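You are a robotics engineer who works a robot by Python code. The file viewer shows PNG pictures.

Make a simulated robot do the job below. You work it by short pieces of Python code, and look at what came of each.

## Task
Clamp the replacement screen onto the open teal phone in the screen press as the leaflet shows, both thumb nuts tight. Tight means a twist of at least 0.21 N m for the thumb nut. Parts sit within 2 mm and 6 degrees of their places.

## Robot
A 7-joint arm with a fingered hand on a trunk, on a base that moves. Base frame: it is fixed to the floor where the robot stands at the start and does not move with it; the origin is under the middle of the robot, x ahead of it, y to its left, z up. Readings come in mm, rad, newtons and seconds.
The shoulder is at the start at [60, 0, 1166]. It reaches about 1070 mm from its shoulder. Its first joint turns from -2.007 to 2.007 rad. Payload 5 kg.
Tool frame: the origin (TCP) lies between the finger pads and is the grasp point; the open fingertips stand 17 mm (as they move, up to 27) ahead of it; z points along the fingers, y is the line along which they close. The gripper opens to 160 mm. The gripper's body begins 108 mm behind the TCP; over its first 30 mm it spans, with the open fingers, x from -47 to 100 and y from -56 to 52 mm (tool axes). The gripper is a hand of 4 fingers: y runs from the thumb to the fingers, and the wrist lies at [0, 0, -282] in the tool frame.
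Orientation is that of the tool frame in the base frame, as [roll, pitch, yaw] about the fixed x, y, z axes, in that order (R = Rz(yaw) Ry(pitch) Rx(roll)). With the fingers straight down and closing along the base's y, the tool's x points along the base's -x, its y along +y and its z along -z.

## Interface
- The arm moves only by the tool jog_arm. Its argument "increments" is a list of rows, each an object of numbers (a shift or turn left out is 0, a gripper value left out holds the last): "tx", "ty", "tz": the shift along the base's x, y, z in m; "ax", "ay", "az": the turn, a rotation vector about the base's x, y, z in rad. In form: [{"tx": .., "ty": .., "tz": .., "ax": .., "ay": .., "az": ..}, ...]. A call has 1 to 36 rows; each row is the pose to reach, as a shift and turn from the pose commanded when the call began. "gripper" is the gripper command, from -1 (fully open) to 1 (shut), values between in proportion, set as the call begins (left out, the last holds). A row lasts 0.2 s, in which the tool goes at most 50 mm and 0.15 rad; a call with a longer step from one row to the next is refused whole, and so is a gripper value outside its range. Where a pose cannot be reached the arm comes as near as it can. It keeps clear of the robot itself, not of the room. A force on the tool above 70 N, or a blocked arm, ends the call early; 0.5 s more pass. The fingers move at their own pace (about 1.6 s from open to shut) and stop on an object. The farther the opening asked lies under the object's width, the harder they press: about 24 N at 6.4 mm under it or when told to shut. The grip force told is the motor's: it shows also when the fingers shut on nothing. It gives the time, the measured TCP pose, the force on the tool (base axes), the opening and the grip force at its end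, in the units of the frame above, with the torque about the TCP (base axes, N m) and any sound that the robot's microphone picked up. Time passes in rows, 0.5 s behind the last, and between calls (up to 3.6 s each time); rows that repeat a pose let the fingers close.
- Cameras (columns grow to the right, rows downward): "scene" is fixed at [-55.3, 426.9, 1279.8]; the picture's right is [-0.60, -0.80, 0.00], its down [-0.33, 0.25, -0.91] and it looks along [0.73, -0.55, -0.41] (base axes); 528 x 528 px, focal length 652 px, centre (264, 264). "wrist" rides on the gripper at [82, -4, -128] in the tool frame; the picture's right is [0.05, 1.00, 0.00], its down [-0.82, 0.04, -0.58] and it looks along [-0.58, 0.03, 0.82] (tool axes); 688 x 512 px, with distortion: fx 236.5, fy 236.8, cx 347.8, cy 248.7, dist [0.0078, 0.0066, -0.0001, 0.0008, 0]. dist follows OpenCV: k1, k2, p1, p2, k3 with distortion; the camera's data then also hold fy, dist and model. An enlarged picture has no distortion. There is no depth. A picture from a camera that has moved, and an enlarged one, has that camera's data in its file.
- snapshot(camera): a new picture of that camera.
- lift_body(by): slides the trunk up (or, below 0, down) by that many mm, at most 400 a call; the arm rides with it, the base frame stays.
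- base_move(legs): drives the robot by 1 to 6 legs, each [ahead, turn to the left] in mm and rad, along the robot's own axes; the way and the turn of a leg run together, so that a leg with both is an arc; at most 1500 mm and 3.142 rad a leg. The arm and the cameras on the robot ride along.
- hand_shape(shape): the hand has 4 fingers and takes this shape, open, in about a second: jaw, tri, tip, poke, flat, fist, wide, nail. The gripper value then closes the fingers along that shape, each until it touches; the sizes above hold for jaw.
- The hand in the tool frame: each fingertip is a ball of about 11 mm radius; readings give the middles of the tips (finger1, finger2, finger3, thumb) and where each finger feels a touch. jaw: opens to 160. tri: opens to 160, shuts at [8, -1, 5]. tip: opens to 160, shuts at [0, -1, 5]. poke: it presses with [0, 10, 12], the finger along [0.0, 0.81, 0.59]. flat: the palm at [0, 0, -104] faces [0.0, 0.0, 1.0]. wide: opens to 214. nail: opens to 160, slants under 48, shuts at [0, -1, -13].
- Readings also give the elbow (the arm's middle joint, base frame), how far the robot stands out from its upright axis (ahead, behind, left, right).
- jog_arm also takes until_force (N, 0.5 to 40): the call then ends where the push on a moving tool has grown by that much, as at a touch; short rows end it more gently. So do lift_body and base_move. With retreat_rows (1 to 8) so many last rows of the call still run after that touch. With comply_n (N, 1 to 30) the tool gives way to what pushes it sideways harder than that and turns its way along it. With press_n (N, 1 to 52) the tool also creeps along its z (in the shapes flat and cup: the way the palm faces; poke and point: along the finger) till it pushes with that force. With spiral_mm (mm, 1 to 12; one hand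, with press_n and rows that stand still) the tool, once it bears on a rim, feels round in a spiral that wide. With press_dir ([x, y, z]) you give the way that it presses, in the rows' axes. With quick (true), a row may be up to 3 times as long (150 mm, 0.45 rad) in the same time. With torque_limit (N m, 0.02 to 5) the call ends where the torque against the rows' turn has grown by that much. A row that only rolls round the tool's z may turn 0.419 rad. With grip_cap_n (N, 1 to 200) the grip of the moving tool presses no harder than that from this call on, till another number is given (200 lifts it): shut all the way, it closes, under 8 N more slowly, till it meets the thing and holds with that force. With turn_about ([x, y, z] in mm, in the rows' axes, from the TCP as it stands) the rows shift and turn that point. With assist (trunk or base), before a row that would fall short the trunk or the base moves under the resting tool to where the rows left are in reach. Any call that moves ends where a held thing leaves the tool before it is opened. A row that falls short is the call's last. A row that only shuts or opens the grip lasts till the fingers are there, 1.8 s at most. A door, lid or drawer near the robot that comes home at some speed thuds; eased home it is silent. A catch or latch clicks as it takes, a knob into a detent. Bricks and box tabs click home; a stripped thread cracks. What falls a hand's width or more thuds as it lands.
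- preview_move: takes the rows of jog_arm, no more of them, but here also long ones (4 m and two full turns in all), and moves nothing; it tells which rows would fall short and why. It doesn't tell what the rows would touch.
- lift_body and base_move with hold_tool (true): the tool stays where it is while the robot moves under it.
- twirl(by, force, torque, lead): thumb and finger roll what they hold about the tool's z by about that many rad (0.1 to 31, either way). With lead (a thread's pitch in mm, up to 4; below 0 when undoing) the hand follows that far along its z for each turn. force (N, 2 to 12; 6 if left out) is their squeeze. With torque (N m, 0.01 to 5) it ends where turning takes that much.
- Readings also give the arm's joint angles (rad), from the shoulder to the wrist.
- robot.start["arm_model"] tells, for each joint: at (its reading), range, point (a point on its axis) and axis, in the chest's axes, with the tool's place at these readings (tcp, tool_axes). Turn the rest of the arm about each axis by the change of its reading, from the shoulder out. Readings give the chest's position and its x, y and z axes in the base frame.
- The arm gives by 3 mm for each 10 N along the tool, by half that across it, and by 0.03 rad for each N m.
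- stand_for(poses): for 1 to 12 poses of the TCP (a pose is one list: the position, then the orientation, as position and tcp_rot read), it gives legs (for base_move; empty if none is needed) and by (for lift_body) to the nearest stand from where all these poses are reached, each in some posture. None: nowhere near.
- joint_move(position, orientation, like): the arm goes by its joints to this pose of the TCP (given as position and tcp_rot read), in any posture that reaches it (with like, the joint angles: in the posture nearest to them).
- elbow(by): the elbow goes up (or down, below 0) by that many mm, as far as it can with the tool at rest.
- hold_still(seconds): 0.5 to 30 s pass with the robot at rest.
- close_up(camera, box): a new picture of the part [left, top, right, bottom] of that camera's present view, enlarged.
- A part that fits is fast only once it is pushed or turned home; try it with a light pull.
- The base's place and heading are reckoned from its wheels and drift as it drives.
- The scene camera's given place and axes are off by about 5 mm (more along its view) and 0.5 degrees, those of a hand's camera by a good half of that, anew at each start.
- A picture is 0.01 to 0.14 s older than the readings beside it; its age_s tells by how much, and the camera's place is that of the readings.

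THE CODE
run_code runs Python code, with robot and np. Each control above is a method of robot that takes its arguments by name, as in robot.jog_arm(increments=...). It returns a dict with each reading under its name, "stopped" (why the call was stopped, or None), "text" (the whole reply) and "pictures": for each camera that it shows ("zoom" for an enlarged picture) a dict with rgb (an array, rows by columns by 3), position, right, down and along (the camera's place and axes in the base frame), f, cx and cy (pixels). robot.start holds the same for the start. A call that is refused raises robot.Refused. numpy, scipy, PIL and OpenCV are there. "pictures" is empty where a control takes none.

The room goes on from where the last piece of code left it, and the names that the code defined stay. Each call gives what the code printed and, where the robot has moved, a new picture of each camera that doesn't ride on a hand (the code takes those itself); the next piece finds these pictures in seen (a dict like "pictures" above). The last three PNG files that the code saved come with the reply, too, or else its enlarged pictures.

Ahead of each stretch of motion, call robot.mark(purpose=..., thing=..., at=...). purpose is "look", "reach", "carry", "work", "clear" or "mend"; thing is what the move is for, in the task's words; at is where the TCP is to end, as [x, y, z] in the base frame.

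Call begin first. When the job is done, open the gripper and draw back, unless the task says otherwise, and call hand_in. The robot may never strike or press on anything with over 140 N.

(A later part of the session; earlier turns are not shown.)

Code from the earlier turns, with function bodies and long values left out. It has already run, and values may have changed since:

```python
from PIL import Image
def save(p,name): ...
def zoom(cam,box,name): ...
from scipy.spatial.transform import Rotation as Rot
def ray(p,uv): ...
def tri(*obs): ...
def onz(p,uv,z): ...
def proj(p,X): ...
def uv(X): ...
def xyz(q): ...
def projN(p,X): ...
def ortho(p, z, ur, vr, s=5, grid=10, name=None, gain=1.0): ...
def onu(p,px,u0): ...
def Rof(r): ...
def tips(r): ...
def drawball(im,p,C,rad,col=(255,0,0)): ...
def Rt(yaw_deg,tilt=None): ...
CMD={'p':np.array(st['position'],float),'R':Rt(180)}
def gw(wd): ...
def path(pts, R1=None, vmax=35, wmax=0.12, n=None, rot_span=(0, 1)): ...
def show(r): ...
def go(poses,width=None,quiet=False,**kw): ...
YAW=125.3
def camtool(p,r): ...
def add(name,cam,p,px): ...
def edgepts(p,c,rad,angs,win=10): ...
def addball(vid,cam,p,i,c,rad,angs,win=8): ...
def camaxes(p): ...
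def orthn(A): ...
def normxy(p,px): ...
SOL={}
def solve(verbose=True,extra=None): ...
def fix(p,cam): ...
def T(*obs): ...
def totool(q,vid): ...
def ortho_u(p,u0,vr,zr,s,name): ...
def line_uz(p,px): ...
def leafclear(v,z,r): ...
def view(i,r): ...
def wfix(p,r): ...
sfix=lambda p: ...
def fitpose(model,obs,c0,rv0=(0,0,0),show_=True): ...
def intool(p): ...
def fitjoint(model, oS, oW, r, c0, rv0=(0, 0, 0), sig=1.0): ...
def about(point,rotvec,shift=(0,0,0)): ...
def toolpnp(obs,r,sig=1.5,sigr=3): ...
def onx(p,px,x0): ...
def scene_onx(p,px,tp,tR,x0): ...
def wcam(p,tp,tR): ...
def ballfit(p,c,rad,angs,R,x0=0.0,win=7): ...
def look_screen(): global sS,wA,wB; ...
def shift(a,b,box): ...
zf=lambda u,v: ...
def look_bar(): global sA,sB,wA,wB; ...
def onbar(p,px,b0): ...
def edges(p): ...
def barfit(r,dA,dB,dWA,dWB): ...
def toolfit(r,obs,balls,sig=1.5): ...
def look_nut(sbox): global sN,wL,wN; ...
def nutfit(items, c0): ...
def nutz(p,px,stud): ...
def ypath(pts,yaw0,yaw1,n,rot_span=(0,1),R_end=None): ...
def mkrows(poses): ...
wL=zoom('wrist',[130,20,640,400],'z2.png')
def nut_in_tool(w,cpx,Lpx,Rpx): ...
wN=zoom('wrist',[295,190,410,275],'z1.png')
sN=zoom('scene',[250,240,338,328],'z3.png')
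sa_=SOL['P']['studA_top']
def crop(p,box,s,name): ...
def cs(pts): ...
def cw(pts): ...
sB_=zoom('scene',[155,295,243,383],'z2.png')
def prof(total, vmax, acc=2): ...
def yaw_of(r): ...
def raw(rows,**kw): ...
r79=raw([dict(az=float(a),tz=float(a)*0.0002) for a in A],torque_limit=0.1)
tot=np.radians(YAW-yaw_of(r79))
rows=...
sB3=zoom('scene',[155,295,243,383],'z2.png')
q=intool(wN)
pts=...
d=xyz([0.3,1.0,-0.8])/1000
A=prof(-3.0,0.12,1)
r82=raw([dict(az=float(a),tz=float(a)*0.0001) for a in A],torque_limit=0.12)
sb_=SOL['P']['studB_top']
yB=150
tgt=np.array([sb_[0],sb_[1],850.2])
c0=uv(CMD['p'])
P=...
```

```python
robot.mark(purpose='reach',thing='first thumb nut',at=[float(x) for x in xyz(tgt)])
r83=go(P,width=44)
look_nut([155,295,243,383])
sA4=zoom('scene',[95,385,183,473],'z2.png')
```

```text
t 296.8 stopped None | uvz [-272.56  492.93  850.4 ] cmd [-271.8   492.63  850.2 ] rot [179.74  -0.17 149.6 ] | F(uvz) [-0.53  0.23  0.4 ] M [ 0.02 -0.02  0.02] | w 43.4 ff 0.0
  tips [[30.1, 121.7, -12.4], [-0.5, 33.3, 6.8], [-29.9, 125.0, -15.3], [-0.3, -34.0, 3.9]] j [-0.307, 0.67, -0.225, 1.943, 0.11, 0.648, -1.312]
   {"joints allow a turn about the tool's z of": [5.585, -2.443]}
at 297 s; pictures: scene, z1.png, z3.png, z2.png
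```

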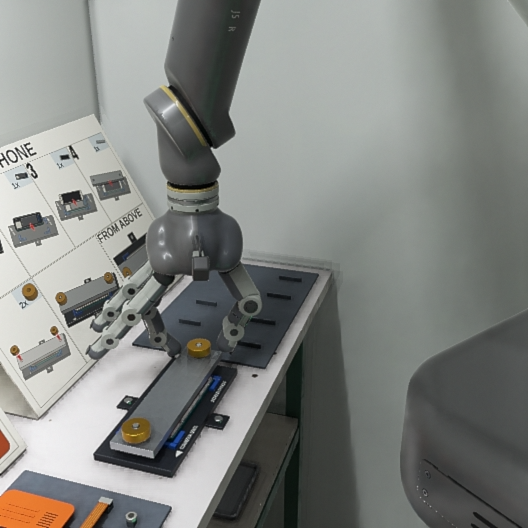

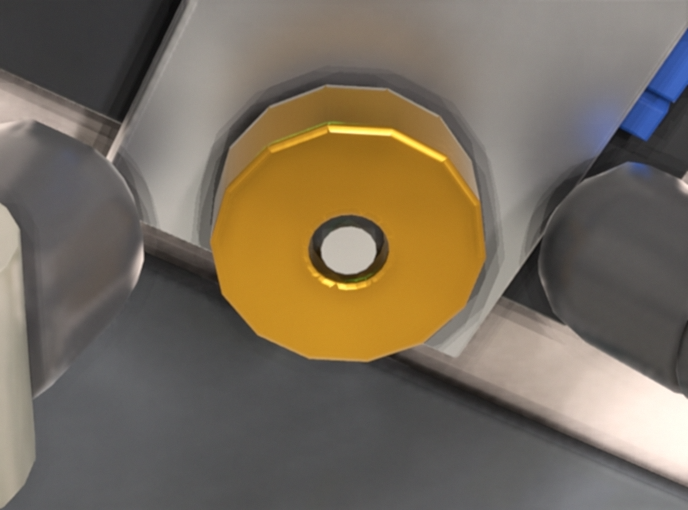

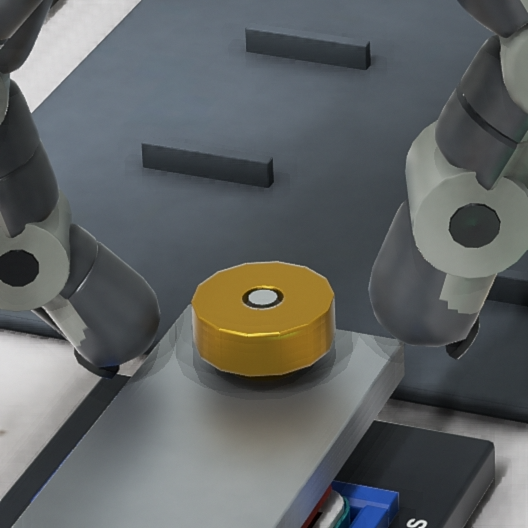

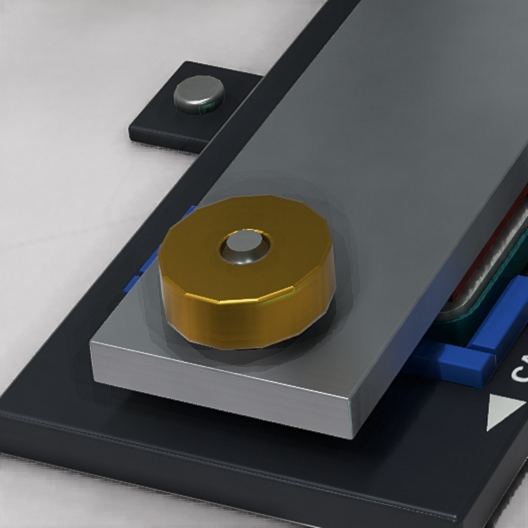

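```python
q=intool(wN)
pts=[(328,125),(391,127),(447,157),(479,203),(485,257),(463,307),(421,345),(367,362),(308,359),(257,334),(222,288),(211,235),(226,184),(269,145)]
for z in (4,5,6):
    X=np.array([onz(q,p,z+0.3) for p in pts]);cc=X.mean(0);print(z,cc.round(2),np.linalg.norm(X-cc,axis=1).mean().round(2))
d=(Rof(r83)@np.array([0.9,0.3,0.2]))/1000
robot.mark(purpose='work',thing='first thumb nut',at=[float(x) for x in xyz(tgt)])
r84=raw([dict(tx=float(d[0]),ty=float(d[1]),tz=float(d[2]))]*3,gripper=gw(15),grip_cap_n=12)
A=prof(-4.0,0.125,1)
r85=raw([dict(az=float(a),tz=float(a)*0.00015) for a in A],torque_limit=0.14)
look_nut([155,295,243,383])
```

```text
4 [1.1  0.26 4.3 ] 15.1
5 [0.5  0.33 5.3 ] 15.21
6 [-0.1   0.39  6.3 ] 15.33
t 298.2 stopped None | uvz [-270.39  492.63  849.5 ] cmd [-270.39  492.63  849.5 ] rot [179.85  -0.17 149.6 ] | F(uvz) [-0.6   0.68  0.3 ] M [ 0.03 -0.02  0.02] | w 26.8 ff 11.9
  tips [[30.3, 111.2, -3.0], [0.1, 23.0, 5.9], [-30.4, 109.2, -1.7], [0.1, -25.4, 4.0]] j [-0.311, 0.667, -0.225, 1.948, 0.11, 0.644, -1.309]
   {'mean force': [0.69, 0.25, 1.09], 'touch': [None, [0.4, 14.8, 6.2], None, [0.2, -17.3, 6.1]], "joints allow a turn about the tool's z of": [5.585, -2.443]}
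t 305.2 stopped None | uvz [-270.68  494.26  849.3 ] cmd [-270.68  494.26  849.3 ] rot [179.91  -0.17 -79.3 ] | F(uvz) [-1.89 -0.97  0.1 ] M [0.01 0.01 0.08] | w 24.5 ff 11.9
  tips [[29.7, 103.5, 1.6], [-0.3, 22.2, 6.3], [-30.2, 101.8, 2.3], [0.3, -24.2, 3.8]] j [-0.99, 1.122, -1.141, 1.946, 0.918, 1.218, 1.852]
   {'touch': [None, [0.9, 14.0, 6.0], None, [-0.6, -14.1, 4.7]], "joints allow a turn about the tool's z of": [1.571, -6.283]}
at 305 s; pictures: scene, z1.png, z2.png, z3.png
```

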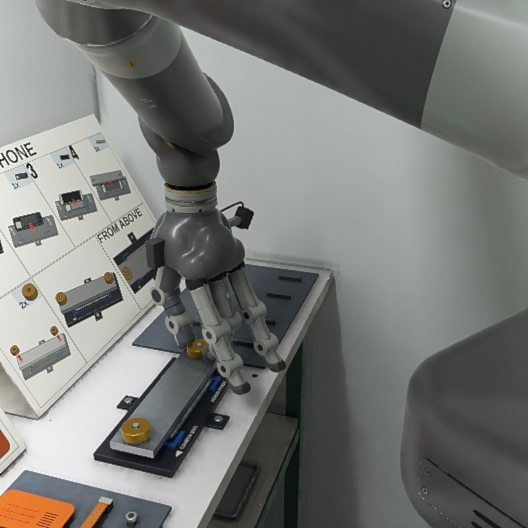

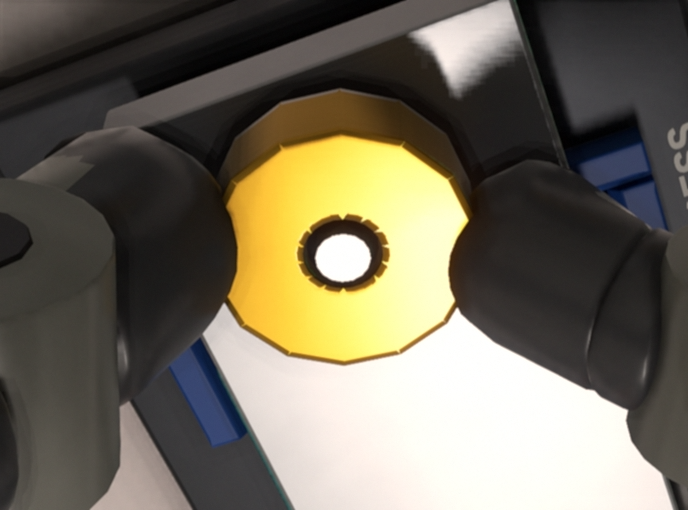

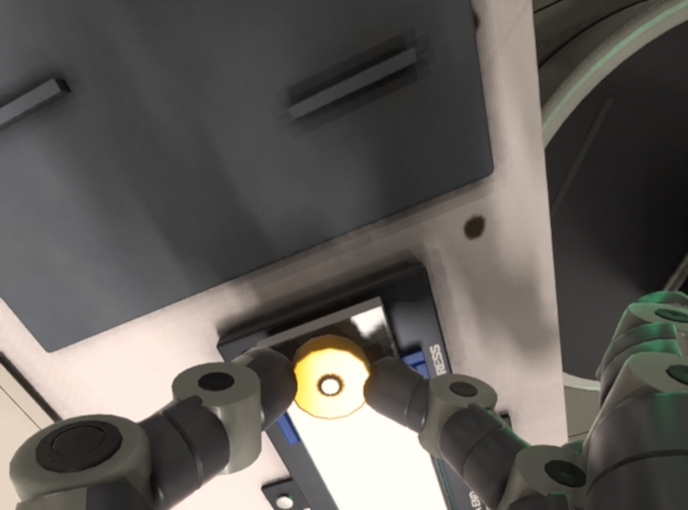

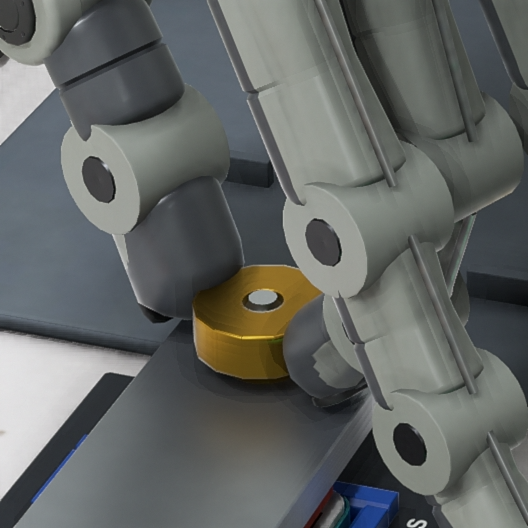

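```python
print(nutz(sN,(263,300.3),'studB_top'))
A=prof(-1.1,0.11,1)
r86=raw([dict(az=float(a),tz=float(a)*0.0001) for a in A],torque_limit=0.2,grip_cap_n=16)
look_nut([155,295,243,383])
```

```text
[-271.79  492.65  844.27]
t 307.7 stopped None | uvz [-271.84  492.09  848.8 ] cmd [-271.84  492.09  848.8 ] rot [-179.97   -0.06 -142.27] | F(uvz) [ 2.99  1.14 -0.1 ] M [ 0.02 -0.01  0.04] | w 25.0 ff 16.5
  tips [[29.9, 108.6, -0.9], [-0.1, 20.7, 6.4], [-30.3, 108.5, -1.1], [0.5, -23.8, 2.9]] j [-1.059, 1.309, -1.3, 1.944, 0.993, 1.459, 2.812]
   {'touch': [None, [1.3, 14.2, 5.7], None, [-0.4, -14.3, 3.4]], "joints allow a turn about the tool's z of": [0.349, -6.283]}
at 308 s; pictures: scene, z1.png, z2.png, z3.png
```

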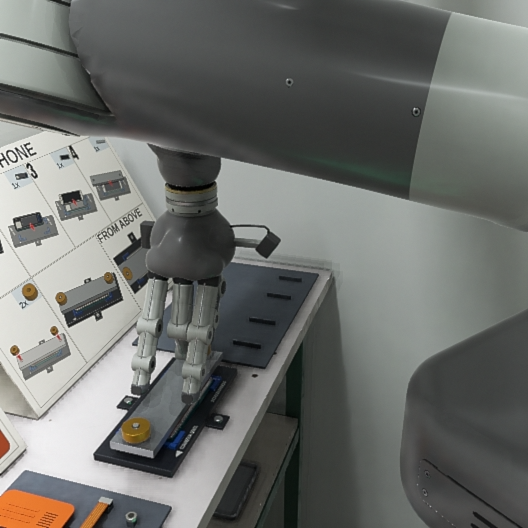

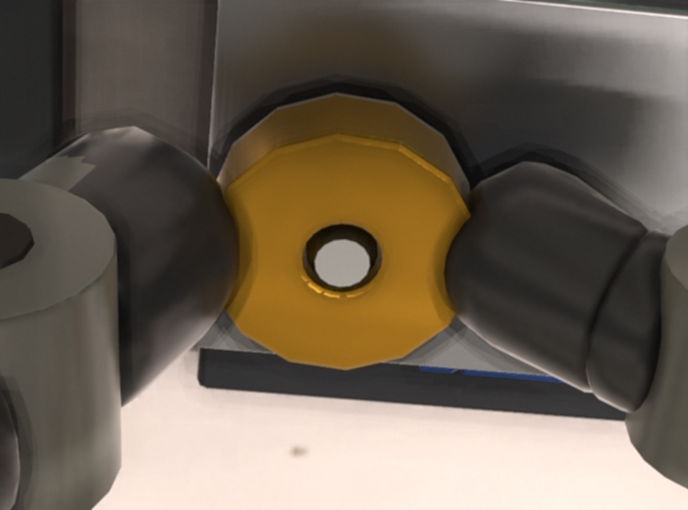

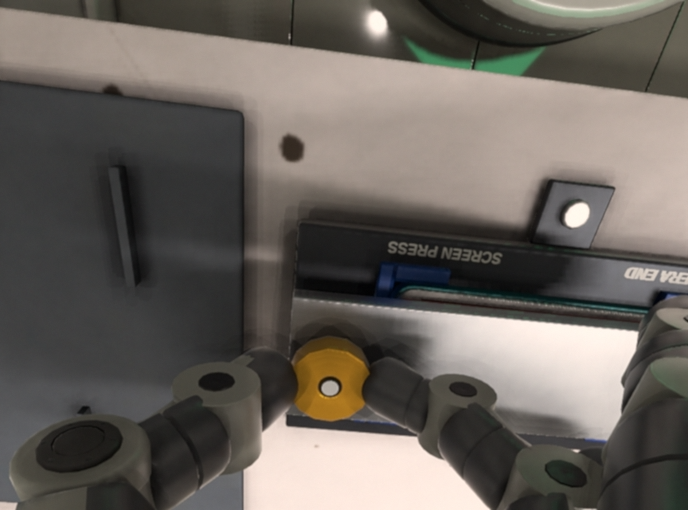

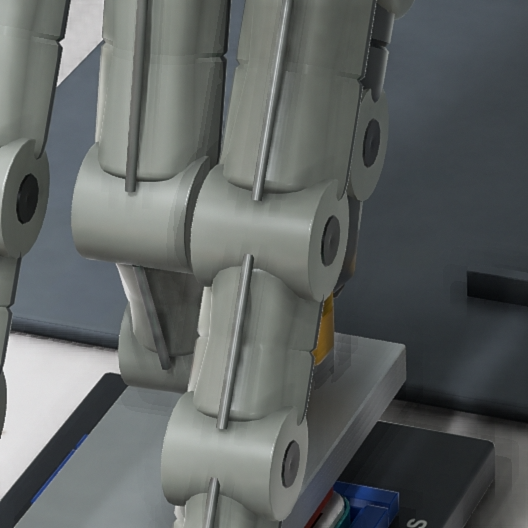

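```python
tot=np.radians(135-yaw_of(r86))
A=prof(tot-0.1,0.40,1)
rows=[dict(tz=0.0003,az=0.0),dict(tz=0.001,az=0.0),dict(tz=0.001,az=0.1)]+[dict(tz=0.001,az=float(0.1+a)) for a in A]+[dict(tz=0.0,az=float(tot))]
r87=raw(rows,gripper=gw(42))
look_nut([155,295,243,383])
```

```text
t 312.3 stopped None | uvz [-272.49  492.49  850.5 ] cmd [-272.49  492.49  850.5 ] rot [-179.97   -0.06  135.1 ] | F(uvz) [-0.14 -0.84  0.7 ] M [0.02 0.   0.  ] | w 42.6 ff 0.0
  tips [[29.4, 125.1, -15.0], [0.1, 30.9, 5.7], [-30.2, 124.8, -15.3], [0.4, -32.9, 3.9]] j [-0.368, 0.677, -0.291, 1.946, 0.173, 0.658, -1.112]
   {"joints allow a turn about the tool's z of": [5.236, -2.793]}
at 312 s; pictures: scene, z1.png, z2.png, z3.png
```

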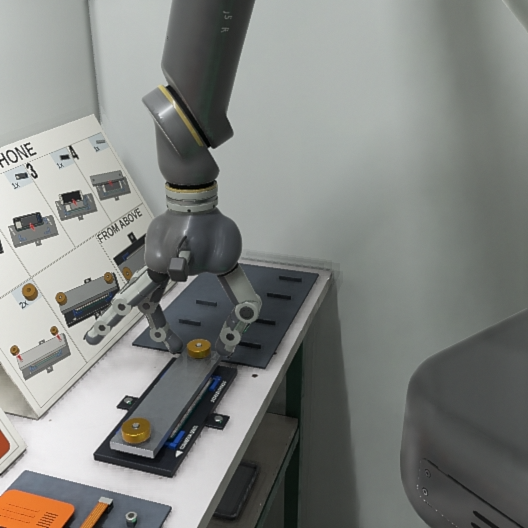

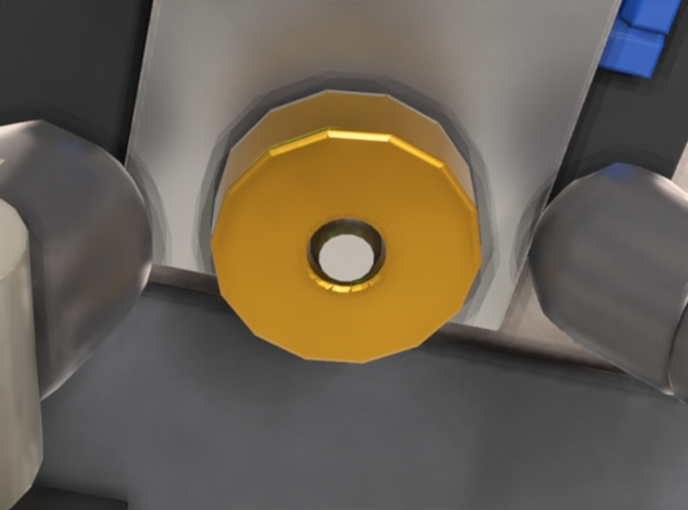

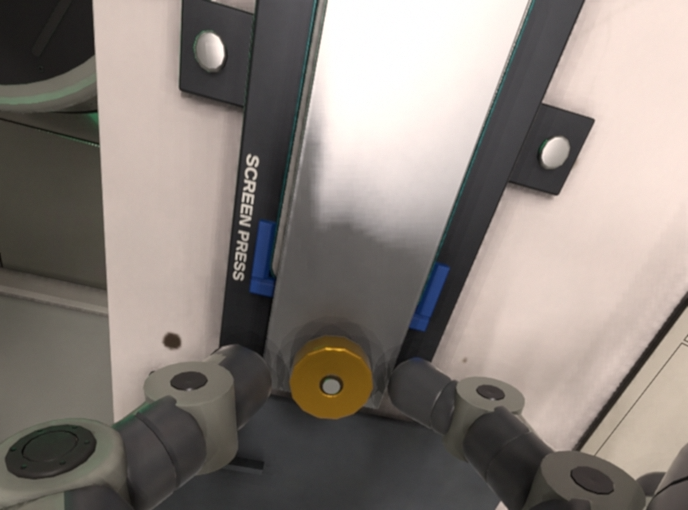

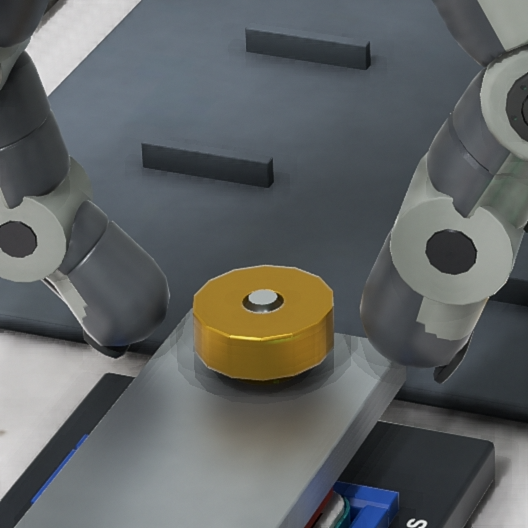

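```python
print(nutz(sN,(263,301),'studB_top'))
d=(Rof(r87)@np.array([0.4,0.0,0.4]))/1000
r88=raw([dict(tx=float(d[0]),ty=float(d[1]),tz=float(d[2]))]*3,gripper=gw(15),grip_cap_n=18)
w88=zoom('wrist',[295,190,410,275],'z2.png')
A=prof(-3.0,0.09,1)
r89=raw([dict(az=float(a),tz=float(a)*0.00015) for a in A],torque_limit=0.28)
print(r89['text'])
look_nut([155,295,243,383])
Image.fromarray(np.hstack([w88['rgb'],wN['rgb']])).save('z1.png')
```

```text
[-271.79  492.65  844.1 ]
t 313.9 stopped None | uvz [-270.68  493.4   849.7 ] cmd [-270.68  493.4   849.7 ] rot [-179.85   -0.11  134.76] | F(uvz) [0.3  1.31 0.  ] M [ 0.01 -0.02 -0.09] | w 26.9 ff 18.1
  tips [[30.1, 101.8, 1.0], [-0.2, 21.9, 5.7], [-30.2, 102.8, 0.6], [0.5, -24.6, 3.3]] j [-0.368, 0.681, -0.293, 1.944, 0.176, 0.658, -1.107]
   {'mean force': [0.27, 0.31, 0.03], 'touch': [None, [0.9, 14.6, 5.4], None, [-1.8, -13.8, 4.6]], "joints allow a turn about the tool's z of": [5.236, -2.793]}
t 321.9 stopped stopped in row 28: the torque grew by the amount asked; the commanded pose is now the measured one | uvz [-270.52  493.52  850.  ] cmd [-270.52  493.52  850.  ] rot [179.85   0.06  -0.06] | F(uvz) [-0.05 -1.14  0.5 ] M [ 0.01 -0.07  0.23] | w 25.1 ff 17.3
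  tips [[29.7, 94.9, 3.7], [-0.1, 22.3, 6.2], [-30.1, 99.1, 3.1], [-0.2, -22.1, 2.1]] j [-0.826, 0.901, -0.88, 1.944, 0.738, 0.941, 0.695]
   {'touch': [None, [-0.4, 14.5, 6.2], None, [0.9, -13.7, 3.8]], "joints allow a turn about the tool's z of": [2.967, -5.061], 'stopped in row 28': 'the torque grew by the amount asked; the commanded pose is now the measured one'}
time_s: 321.9
position: [559.1, 64.4, 850.0]
tcp_rot: [3.139, 0.001, -0.001]
force: [-0.9, -0.7, 0.5]
moment: [-0.06, -0.03, 0.23]
gripper_width: 25.1
finger_force: 17.3
shape: tip
fingertips: [[29.7, 94.9, 3.7], [-0.1, 22.3, 6.2], [-30.1, 99.1, 3.1], [-0.2, -22.1, 2.1]]
touch: [-, [-0.4, 14.5, 6.2], -, [0.9, -13.7, 3.8]]
joint angles: [-0.826, 0.901, -0.88, 1.944, 0.738, 0.941, 0.695]
elbow: [299.2, 211.6, 1387.3]
joints allow a turn about the tool's z of: [2.967, -5.061]
trunk travel left (down, up): [-775.0, 215.0]
robot x, y, heading: [4.4, 6.1, 0.001]
stands out: [666.0, 302.0, 345.0, 345.0]
chest position: [-1.3, 1.4, 1165.5]
chest axes: [[1.0, -0.0001, 0.0], [0.0001, 1.0, -0.0002], [0.0, 0.0002, 1.0]]
stopped in row 28: the torque grew by the amount asked; the commanded pose is now the measured one
at 322 s; pictures: scene, z2.png, z3.png, z1.png
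```

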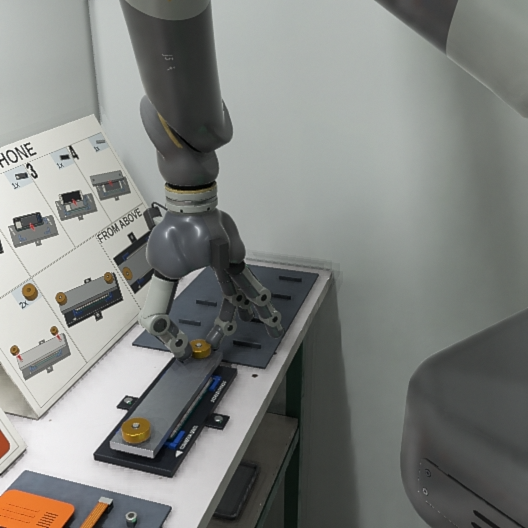

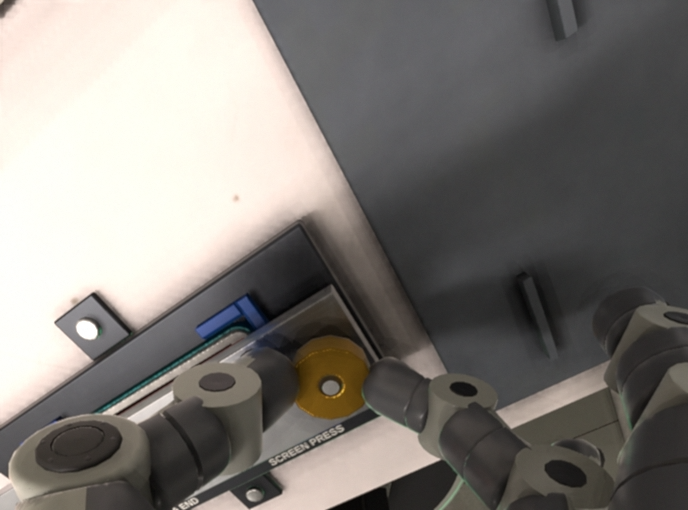

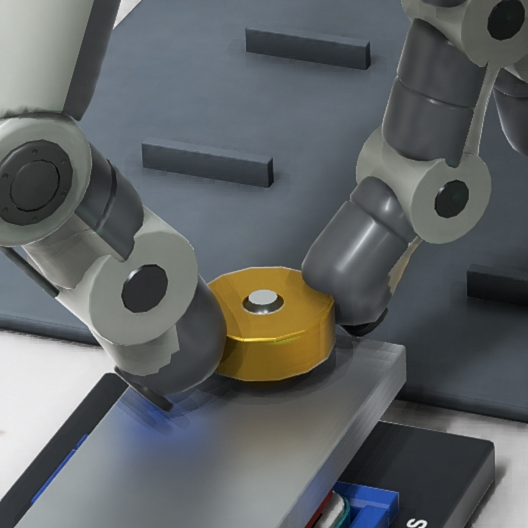

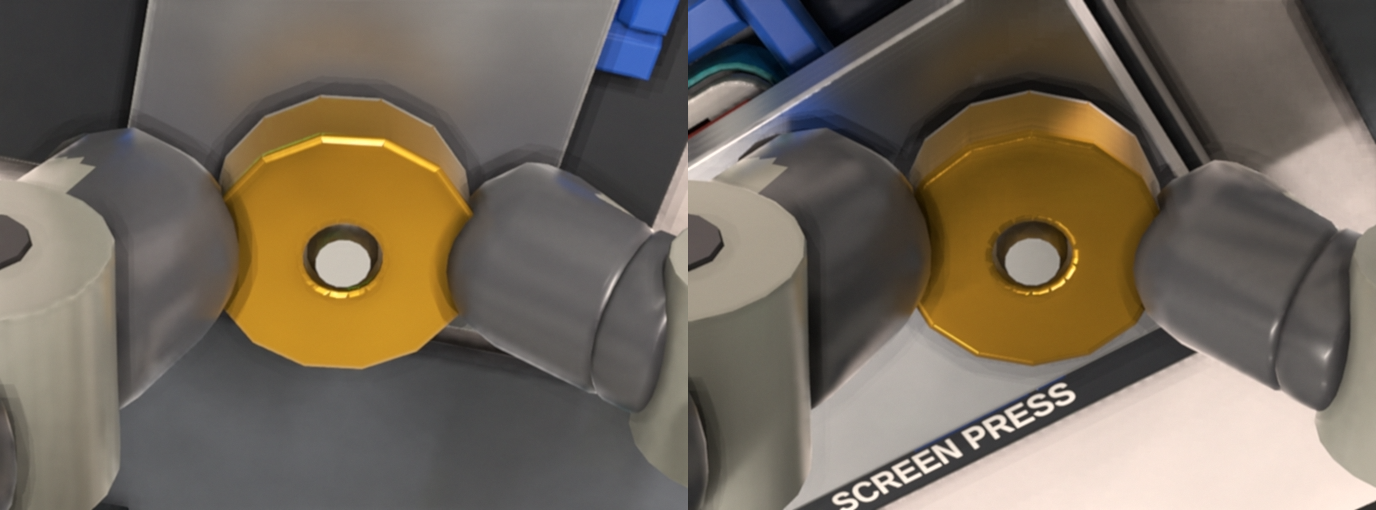

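```python
A=prof(-0.4,0.06,1)
r90=raw([dict(az=float(a)) for a in A]+[dict(az=-0.4)]*2,torque_limit=0.11,grip_cap_n=22)
print(r90['text'])
w89=wN
look_nut([155,295,243,383])
Image.fromarray(np.hstack([w89['rgb'],wN['rgb']])).save('z1.png')
```

```text
t 323.4 stopped stopped in row 4: the torque grew by the amount asked; the commanded pose is now the measured one | uvz [-270.55  493.74  850.  ] cmd [-270.55  493.74  850.  ] rot [179.79   0.06  -8.82] | F(uvz) [ 0.17 -0.24  0.1 ] M [ 0.03 -0.    0.21] | w 25.0 ff 22.1
  tips [[29.7, 94.9, 3.7], [-0.1, 22.3, 6.2], [-30.1, 99.1, 3.1], [-0.2, -22.1, 2.1]] j [-0.846, 0.922, -0.911, 1.943, 0.759, 0.969, 0.822]
   {'touch': [None, [-1.0, 14.4, 5.9], None, [1.3, -14.1, 4.6]], "joints allow a turn about the tool's z of": [2.793, -5.236], 'stopped in row 4': 'the torque grew by the amount asked; the commanded pose is now the measured one'}
time_s: 323.4
position: [559.3, 64.5, 850.0]
tcp_rot: [3.138, 0.001, -0.154]
force: [-0.3, 0.0, 0.1]
moment: [-0.02, 0.02, 0.21]
gripper_width: 25.0
finger_force: 22.1
shape: tip
fingertips: [[29.7, 94.9, 3.7], [-0.1, 22.3, 6.2], [-30.1, 99.1, 3.1], [-0.2, -22.1, 2.1]]
touch: [-, [-1.0, 14.4, 5.9], -, [1.3, -14.1, 4.6]]
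joint angles: [-0.846, 0.922, -0.911, 1.943, 0.759, 0.969, 0.822]
elbow: [299.0, 222.4, 1380.8]
joints allow a turn about the tool's z of: [2.793, -5.236]
trunk travel left (down, up): [-775.0, 215.0]
robot x, y, heading: [4.4, 6.1, 0.001]
stands out: [667.0, 302.0, 345.0, 345.0]
chest position: [-1.4, 1.4, 1165.5]
chest axes: [[1.0, -0.0001, 0.0], [0.0001, 1.0, -0.0002], [0.0, 0.0002, 1.0]]
stopped in row 4: the torque grew by the amount asked; the commanded pose is now the measured one
at 323 s; pictures: scene, z2.png, z3.png, z1.png
```

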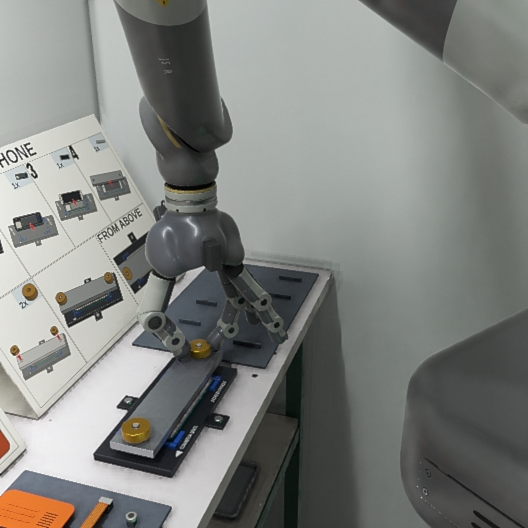

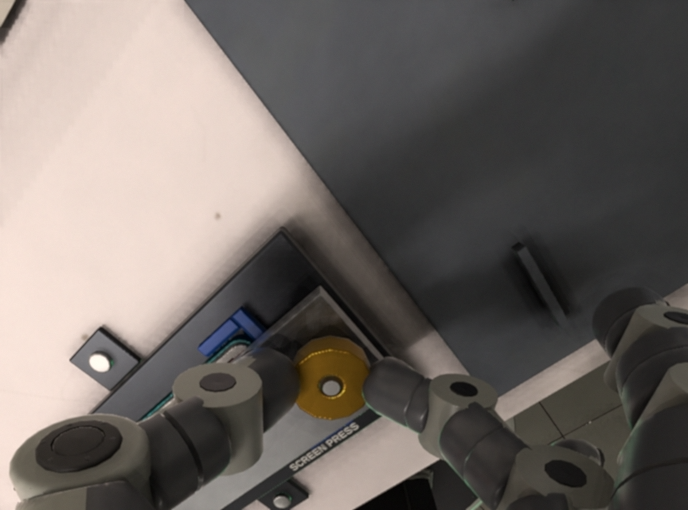

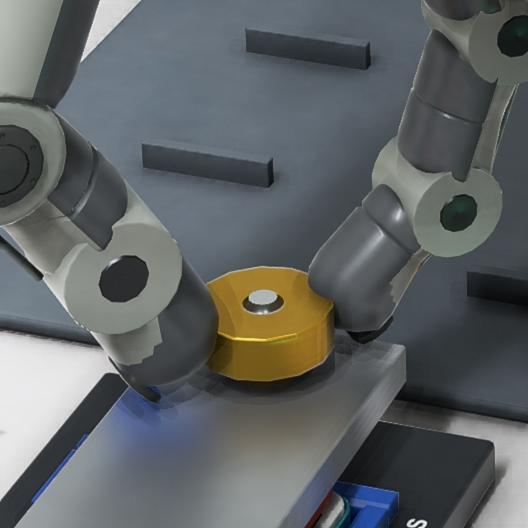

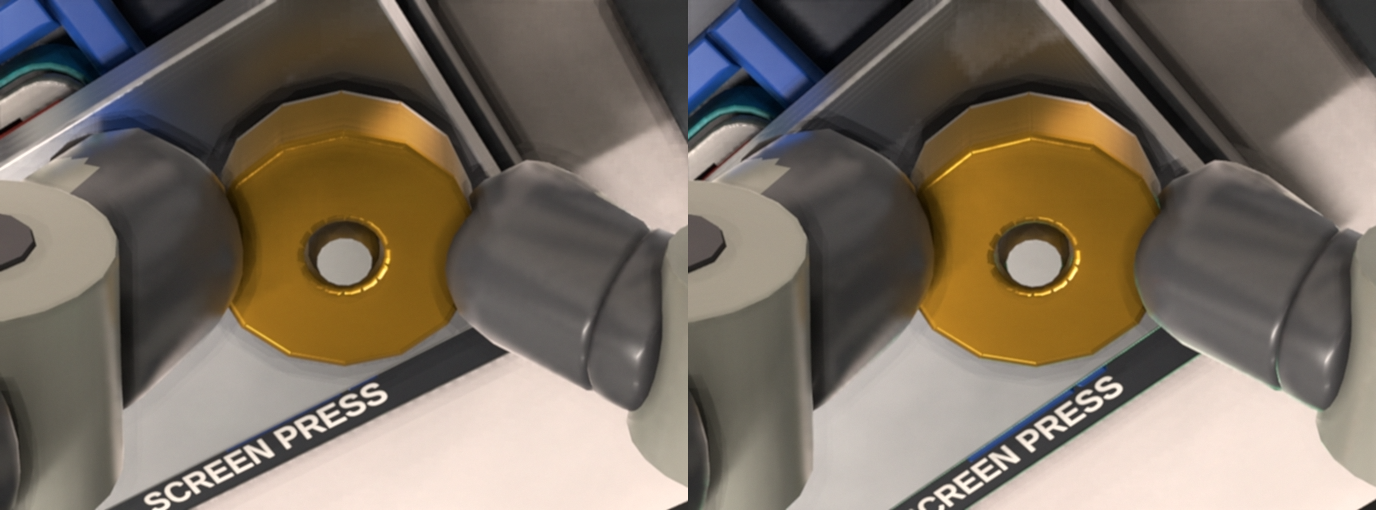

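```python
A=prof(-0.22,0.06,1)
r91=raw([dict(az=float(a)) for a in A],torque_limit=0.25)
print(r91['text'])
w90=wN
look_nut([155,295,243,383])
Image.fromarray(np.hstack([w90['rgb'],wN['rgb']])).save('z1.png')
```

```text
t 324.7 stopped None | uvz [-270.53  493.88  850.  ] cmd [-270.53  493.88  850.  ] rot [179.85   0.06 -21.54] | F(uvz) [-0.5  -0.85 -0.4 ] M [ 0.   -0.04  0.38] | w 25.0 ff 21.7
  tips [[29.7, 94.9, 3.7], [-0.1, 22.3, 6.2], [-30.1, 99.1, 3.1], [-0.2, -22.1, 2.1]] j [-0.878, 0.953, -0.955, 1.943, 0.792, 1.009, 1.005]
   {'touch': [None, [-1.0, 15.4, 6.3], None, [2.1, -14.2, 3.9]], "joints allow a turn about the tool's z of": [2.443, -5.585]}
time_s: 324.7
position: [559.4, 64.6, 850.0]
tcp_rot: [3.139, 0.001, -0.376]
force: [-0.4, -0.9, -0.4]
moment: [-0.03, -0.02, 0.38]
gripper_width: 25.0
finger_force: 21.7
shape: tip
fingertips: [[29.7, 94.9, 3.7], [-0.1, 22.3, 6.2], [-30.1, 99.1, 3.1], [-0.2, -22.1, 2.1]]
touch: [-, [-1.0, 15.4, 6.3], -, [2.1, -14.2, 3.9]]
joint angles: [-0.878, 0.953, -0.955, 1.943, 0.792, 1.009, 1.005]
elbow: [293.7, 233.8, 1370.3]
joints allow a turn about the tool's z of: [2.443, -5.585]
trunk travel left (down, up): [-775.0, 215.0]
robot x, y, heading: [4.4, 6.1, 0.001]
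stands out: [664.0, 302.0, 345.0, 345.0]
chest position: [-1.3, 1.3, 1165.5]
chest axes: [[1.0, 0.0, 0.0], [0.0, 1.0, -0.0001], [0.0, 0.0001, 1.0]]
at 325 s; pictures: scene, z2.png, z3.png, z1.png
```

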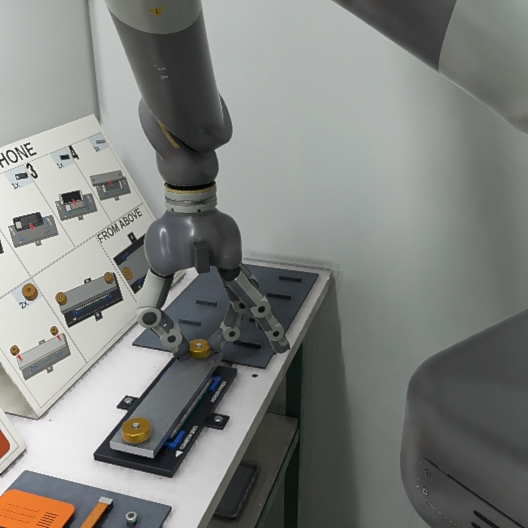

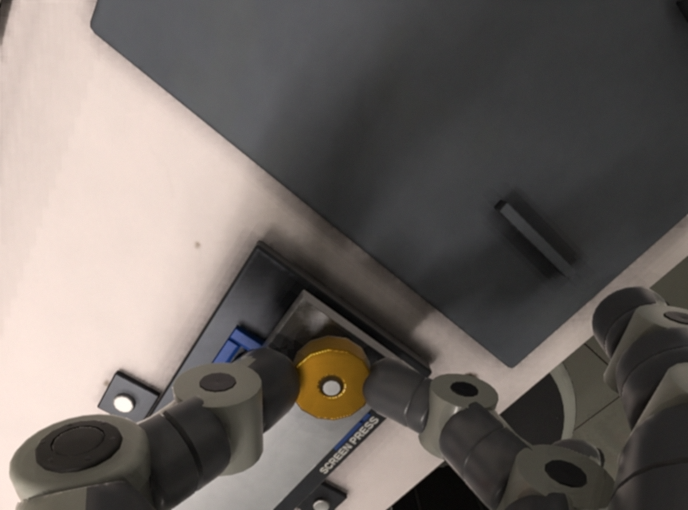

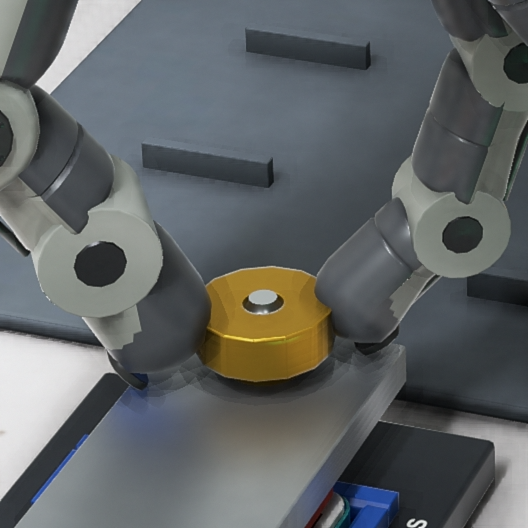

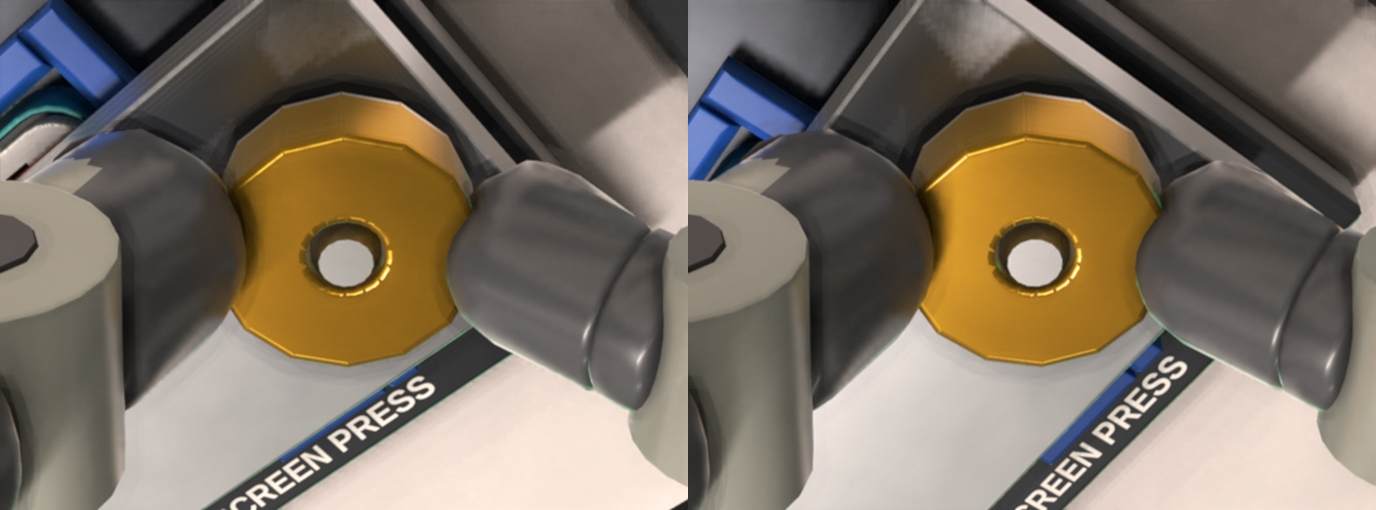

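```python
print(nutz(sN,(263,303),'studB_top'))
q=intool(wN)
pts=[(341,137),(402,146),(453,183),(289,356),(345,366),(402,353),(279,149),(232,186)]
print([onz(q,(346,256),z).round(2) for z in (4,5,6)])
tp,tR=toolpnp([(wL,{'screw2':(123,403),'screw1':(321,507)})],r91)
CMD['p']=xyz([-271.6,492.9,849.2])
tgt=np.array([sa_[0],sa_[1],849.2])
c0=uv(CMD['p'])
P=[(CMD['p'].copy(),CMD['R'])]+path([xyz([c0[0],c0[1],905]),xyz([c0[0]+10,c0[1],880]),xyz([tgt[0]-10,tgt[1],880]),xyz([tgt[0],tgt[1],905]),xyz(tgt)],R1=Rt(10),n=16,rot_span=(0.1,0.85))
for p,R in P: print(uv(p).round(1),round(np.degrees(Rot.from_matrix(R).as_euler('xyz')[2])),end=' | ')
pv=robot.preview_move(increments=mkrows(P)); print(pv['text'])
```

```text
[-271.78  492.67  843.61]
[array([0.29, 0.08, 4.  ]), array([-0.32,  0.14,  5.  ]), array([-0.92,  0.2 ,  6.  ])]
tool [-271.7   492.71  848.59] d [-1.16 -1.17 -1.41] [-0.73 -0.61  1.36] rms 0.61
[-271.6  492.9  849.2] -22 | [-271.6  492.9  851.5] -22 | [-271.4  492.9  858.2] -21 | [-269.7  492.9  869.4] -20 | [-259.5  492.9  880.7] -18 | [-241.9  492.8  884.5] -15 | [-223.8  492.8  885.5] -11 | [-205.7  492.7  885.8] -8 | [-187.7  492.7  885.9] -4 | [-169.6  492.6  885.8] -1 | [-151.5  492.6  885.5] 3 | [-133.5  492.5  884.5] 6 | [-115.9  492.5  880.7] 9 | [-105.6  492.5  869.4] 10 | [-103.9  492.5  858.2] 10 | [-103.7  492.5  851.5] 10 | [-103.7  492.5  849.2] 10 | every row is in reach
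fingertips at the last pose, as now bent (base frame): [[507.0, 112.0, 845.0], [465.0, 179.0, 843.0], [448.0, 98.0, 846.0], [458.0, 223.0, 846.0]]
at 325 s; pictures: scene
```

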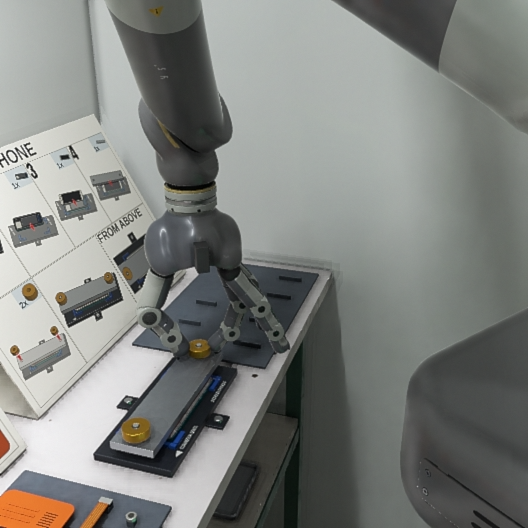

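```python
CMD['p']=xyz([-271.7,492.7,848.8]); c0=uv(CMD['p'])
P=[(CMD['p'].copy(),CMD['R'])]+path([xyz([c0[0],c0[1],905]),xyz([c0[0]+10,c0[1],880]),xyz([tgt[0]-10,tgt[1],880]),xyz([tgt[0],tgt[1],905]),xyz(tgt)],R1=Rt(10),n=16,rot_span=(0.1,0.85))
robot.mark(purpose='reach',thing='second thumb nut',at=[float(x) for x in xyz(tgt)])
r92=go(P,width=44)
look_nut([95,385,183,473])
```

```text
t 329.4 stopped None | uvz [-103.96  492.59  848.9 ] cmd [-103.71  492.47  849.2 ] rot [179.91   0.06   9.63] | F(uvz) [-0.91  0.95  0.1 ] M [-0.   -0.03 -0.01] | w 43.7 ff 0.0
  tips [[29.9, 124.4, -15.8], [0.2, 32.1, 7.3], [-29.7, 125.4, -15.4], [0.1, -35.8, 3.4]] j [-1.19, 0.803, -0.859, 2.117, 0.785, 0.82, 0.833]
   {"joints allow a turn about the tool's z of": [2.618, -5.411]}
at 329 s; pictures: scene, z1.png, z2.png, z3.png
```

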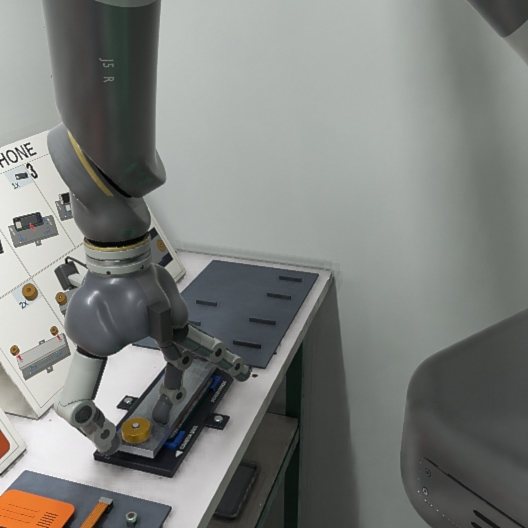

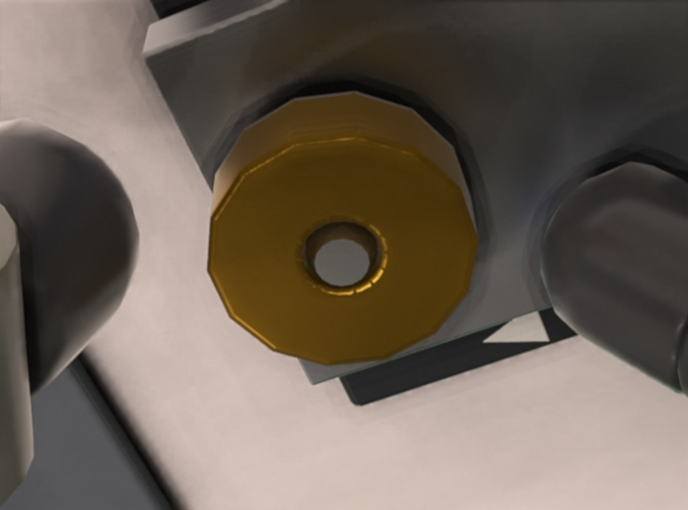

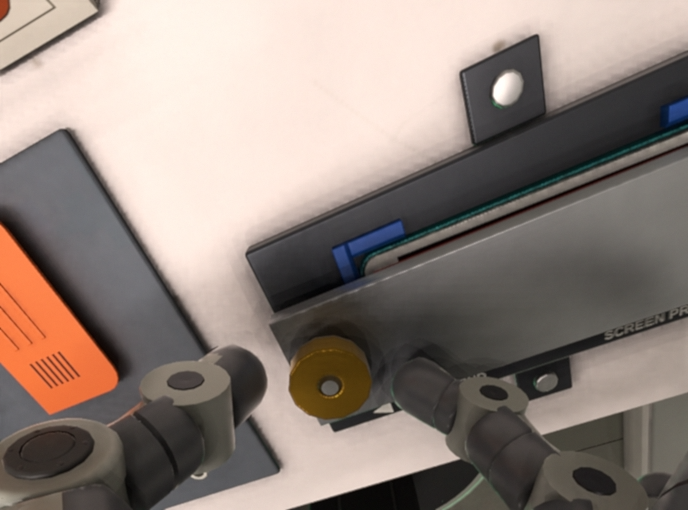

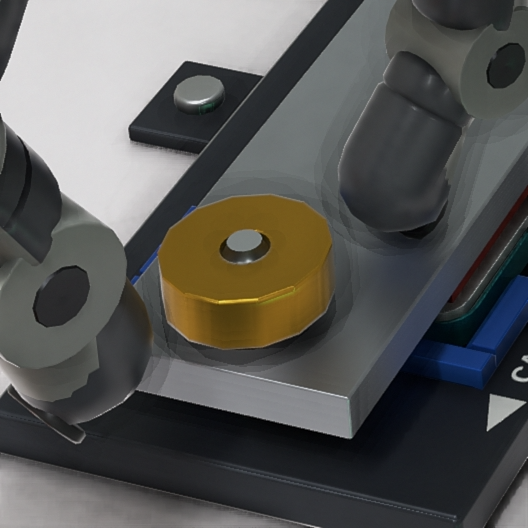

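```python
robot.mark(purpose='work',thing='second thumb nut',at=[float(x) for x in xyz(tgt)])
r93=raw([dict(tz=0.0)]*3,gripper=gw(15),grip_cap_n=22)
w93=zoom('wrist',[295,190,410,275],'z2.png')
A=prof(-2.0,0.07,1)
r94=raw([dict(az=float(a),tz=float(a)*0.00015) for a in A],torque_limit=0.32)
print(r94['text'])
look_nut([95,385,183,473])
Image.fromarray(np.hstack([w93['rgb'],wN['rgb']])).save('z1.png')
```

```text
t 331.5 stopped None | uvz [-102.44  492.69  848.2 ] cmd [-102.44  492.69  848.2 ] rot [179.85   0.06   9.68] | F(uvz) [-1.56 -0.74 -0.3 ] M [ 0.02 -0.03  0.02] | w 24.9 ff 22.0
  tips [[30.2, 97.8, 2.6], [-0.4, 21.7, 7.0], [-29.8, 98.9, 3.0], [0.8, -24.0, 3.3]] j [-1.19, 0.805, -0.857, 2.117, 0.787, 0.819, 0.831]
   {'mean force': [-0.1, -0.36, 0.16], 'touch': [None, [-0.4, 14.2, 5.9], None, [1.3, -14.1, 3.7]], "joints allow a turn about the tool's z of": [2.793, -5.411]}
t 335.0 stopped stopped in row 8: the torque grew by the amount asked; the commanded pose is now the measured one | uvz [-102.47  492.91  848.2 ] cmd [-102.47  492.91  848.2 ] rot [179.85   0.06 -13.92] | F(uvz) [ 0.25 -1.91 -0.3 ] M [ 0.06 -0.01  0.08] | w 24.6 ff 22.0
  tips [[29.5, 96.5, 4.4], [-0.4, 21.7, 7.0], [-29.4, 98.5, 3.6], [0.8, -24.0, 3.3]] j [-1.253, 0.864, -0.939, 2.115, 0.846, 0.894, 1.169]
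   {'touch': [None, [-1.2, 13.2, 6.2], None, [0.8, -13.8, 3.6]], "joints allow a turn about the tool's z of": [2.443, -5.76], 'stopped in row 8': 'the torque grew by the amount asked; the commanded pose is now the measured one'}
time_s: 335.0
position: [461.5, 201.2, 848.2]
tcp_rot: [3.139, 0.001, -0.243]
force: [-1.7, -0.9, -0.3]
moment: [-0.04, 0.04, 0.08]
gripper_width: 24.6
finger_force: 22.0
shape: tip
fingertips: [[29.5, 96.5, 4.4], [-0.4, 21.7, 7.0], [-29.4, 98.5, 3.6], [0.8, -24.0, 3.3]]
touch: [-, [-1.2, 13.2, 6.2], -, [0.8, -13.8, 3.6]]
joint angles: [-1.253, 0.864, -0.939, 2.115, 0.846, 0.894, 1.169]
elbow: [186.5, 283.4, 1399.7]
joints allow a turn about the tool's z of: [2.443, -5.76]
trunk travel left (down, up): [-776.0, 214.0]
robot x, y, heading: [4.4, 6.1, 0.001]
stands out: [570.0, 302.0, 368.0, 345.0]
chest position: [0.4, 0.1, 1166.7]
chest axes: [[1.0, 0.0, -0.0001], [0.0, 1.0, -0.0001], [0.0001, 0.0001, 1.0]]
stopped in row 8: the torque grew by the amount asked; the commanded pose is now the measured one
at 335 s; pictures: scene, z2.png, z3.png, z1.png
```

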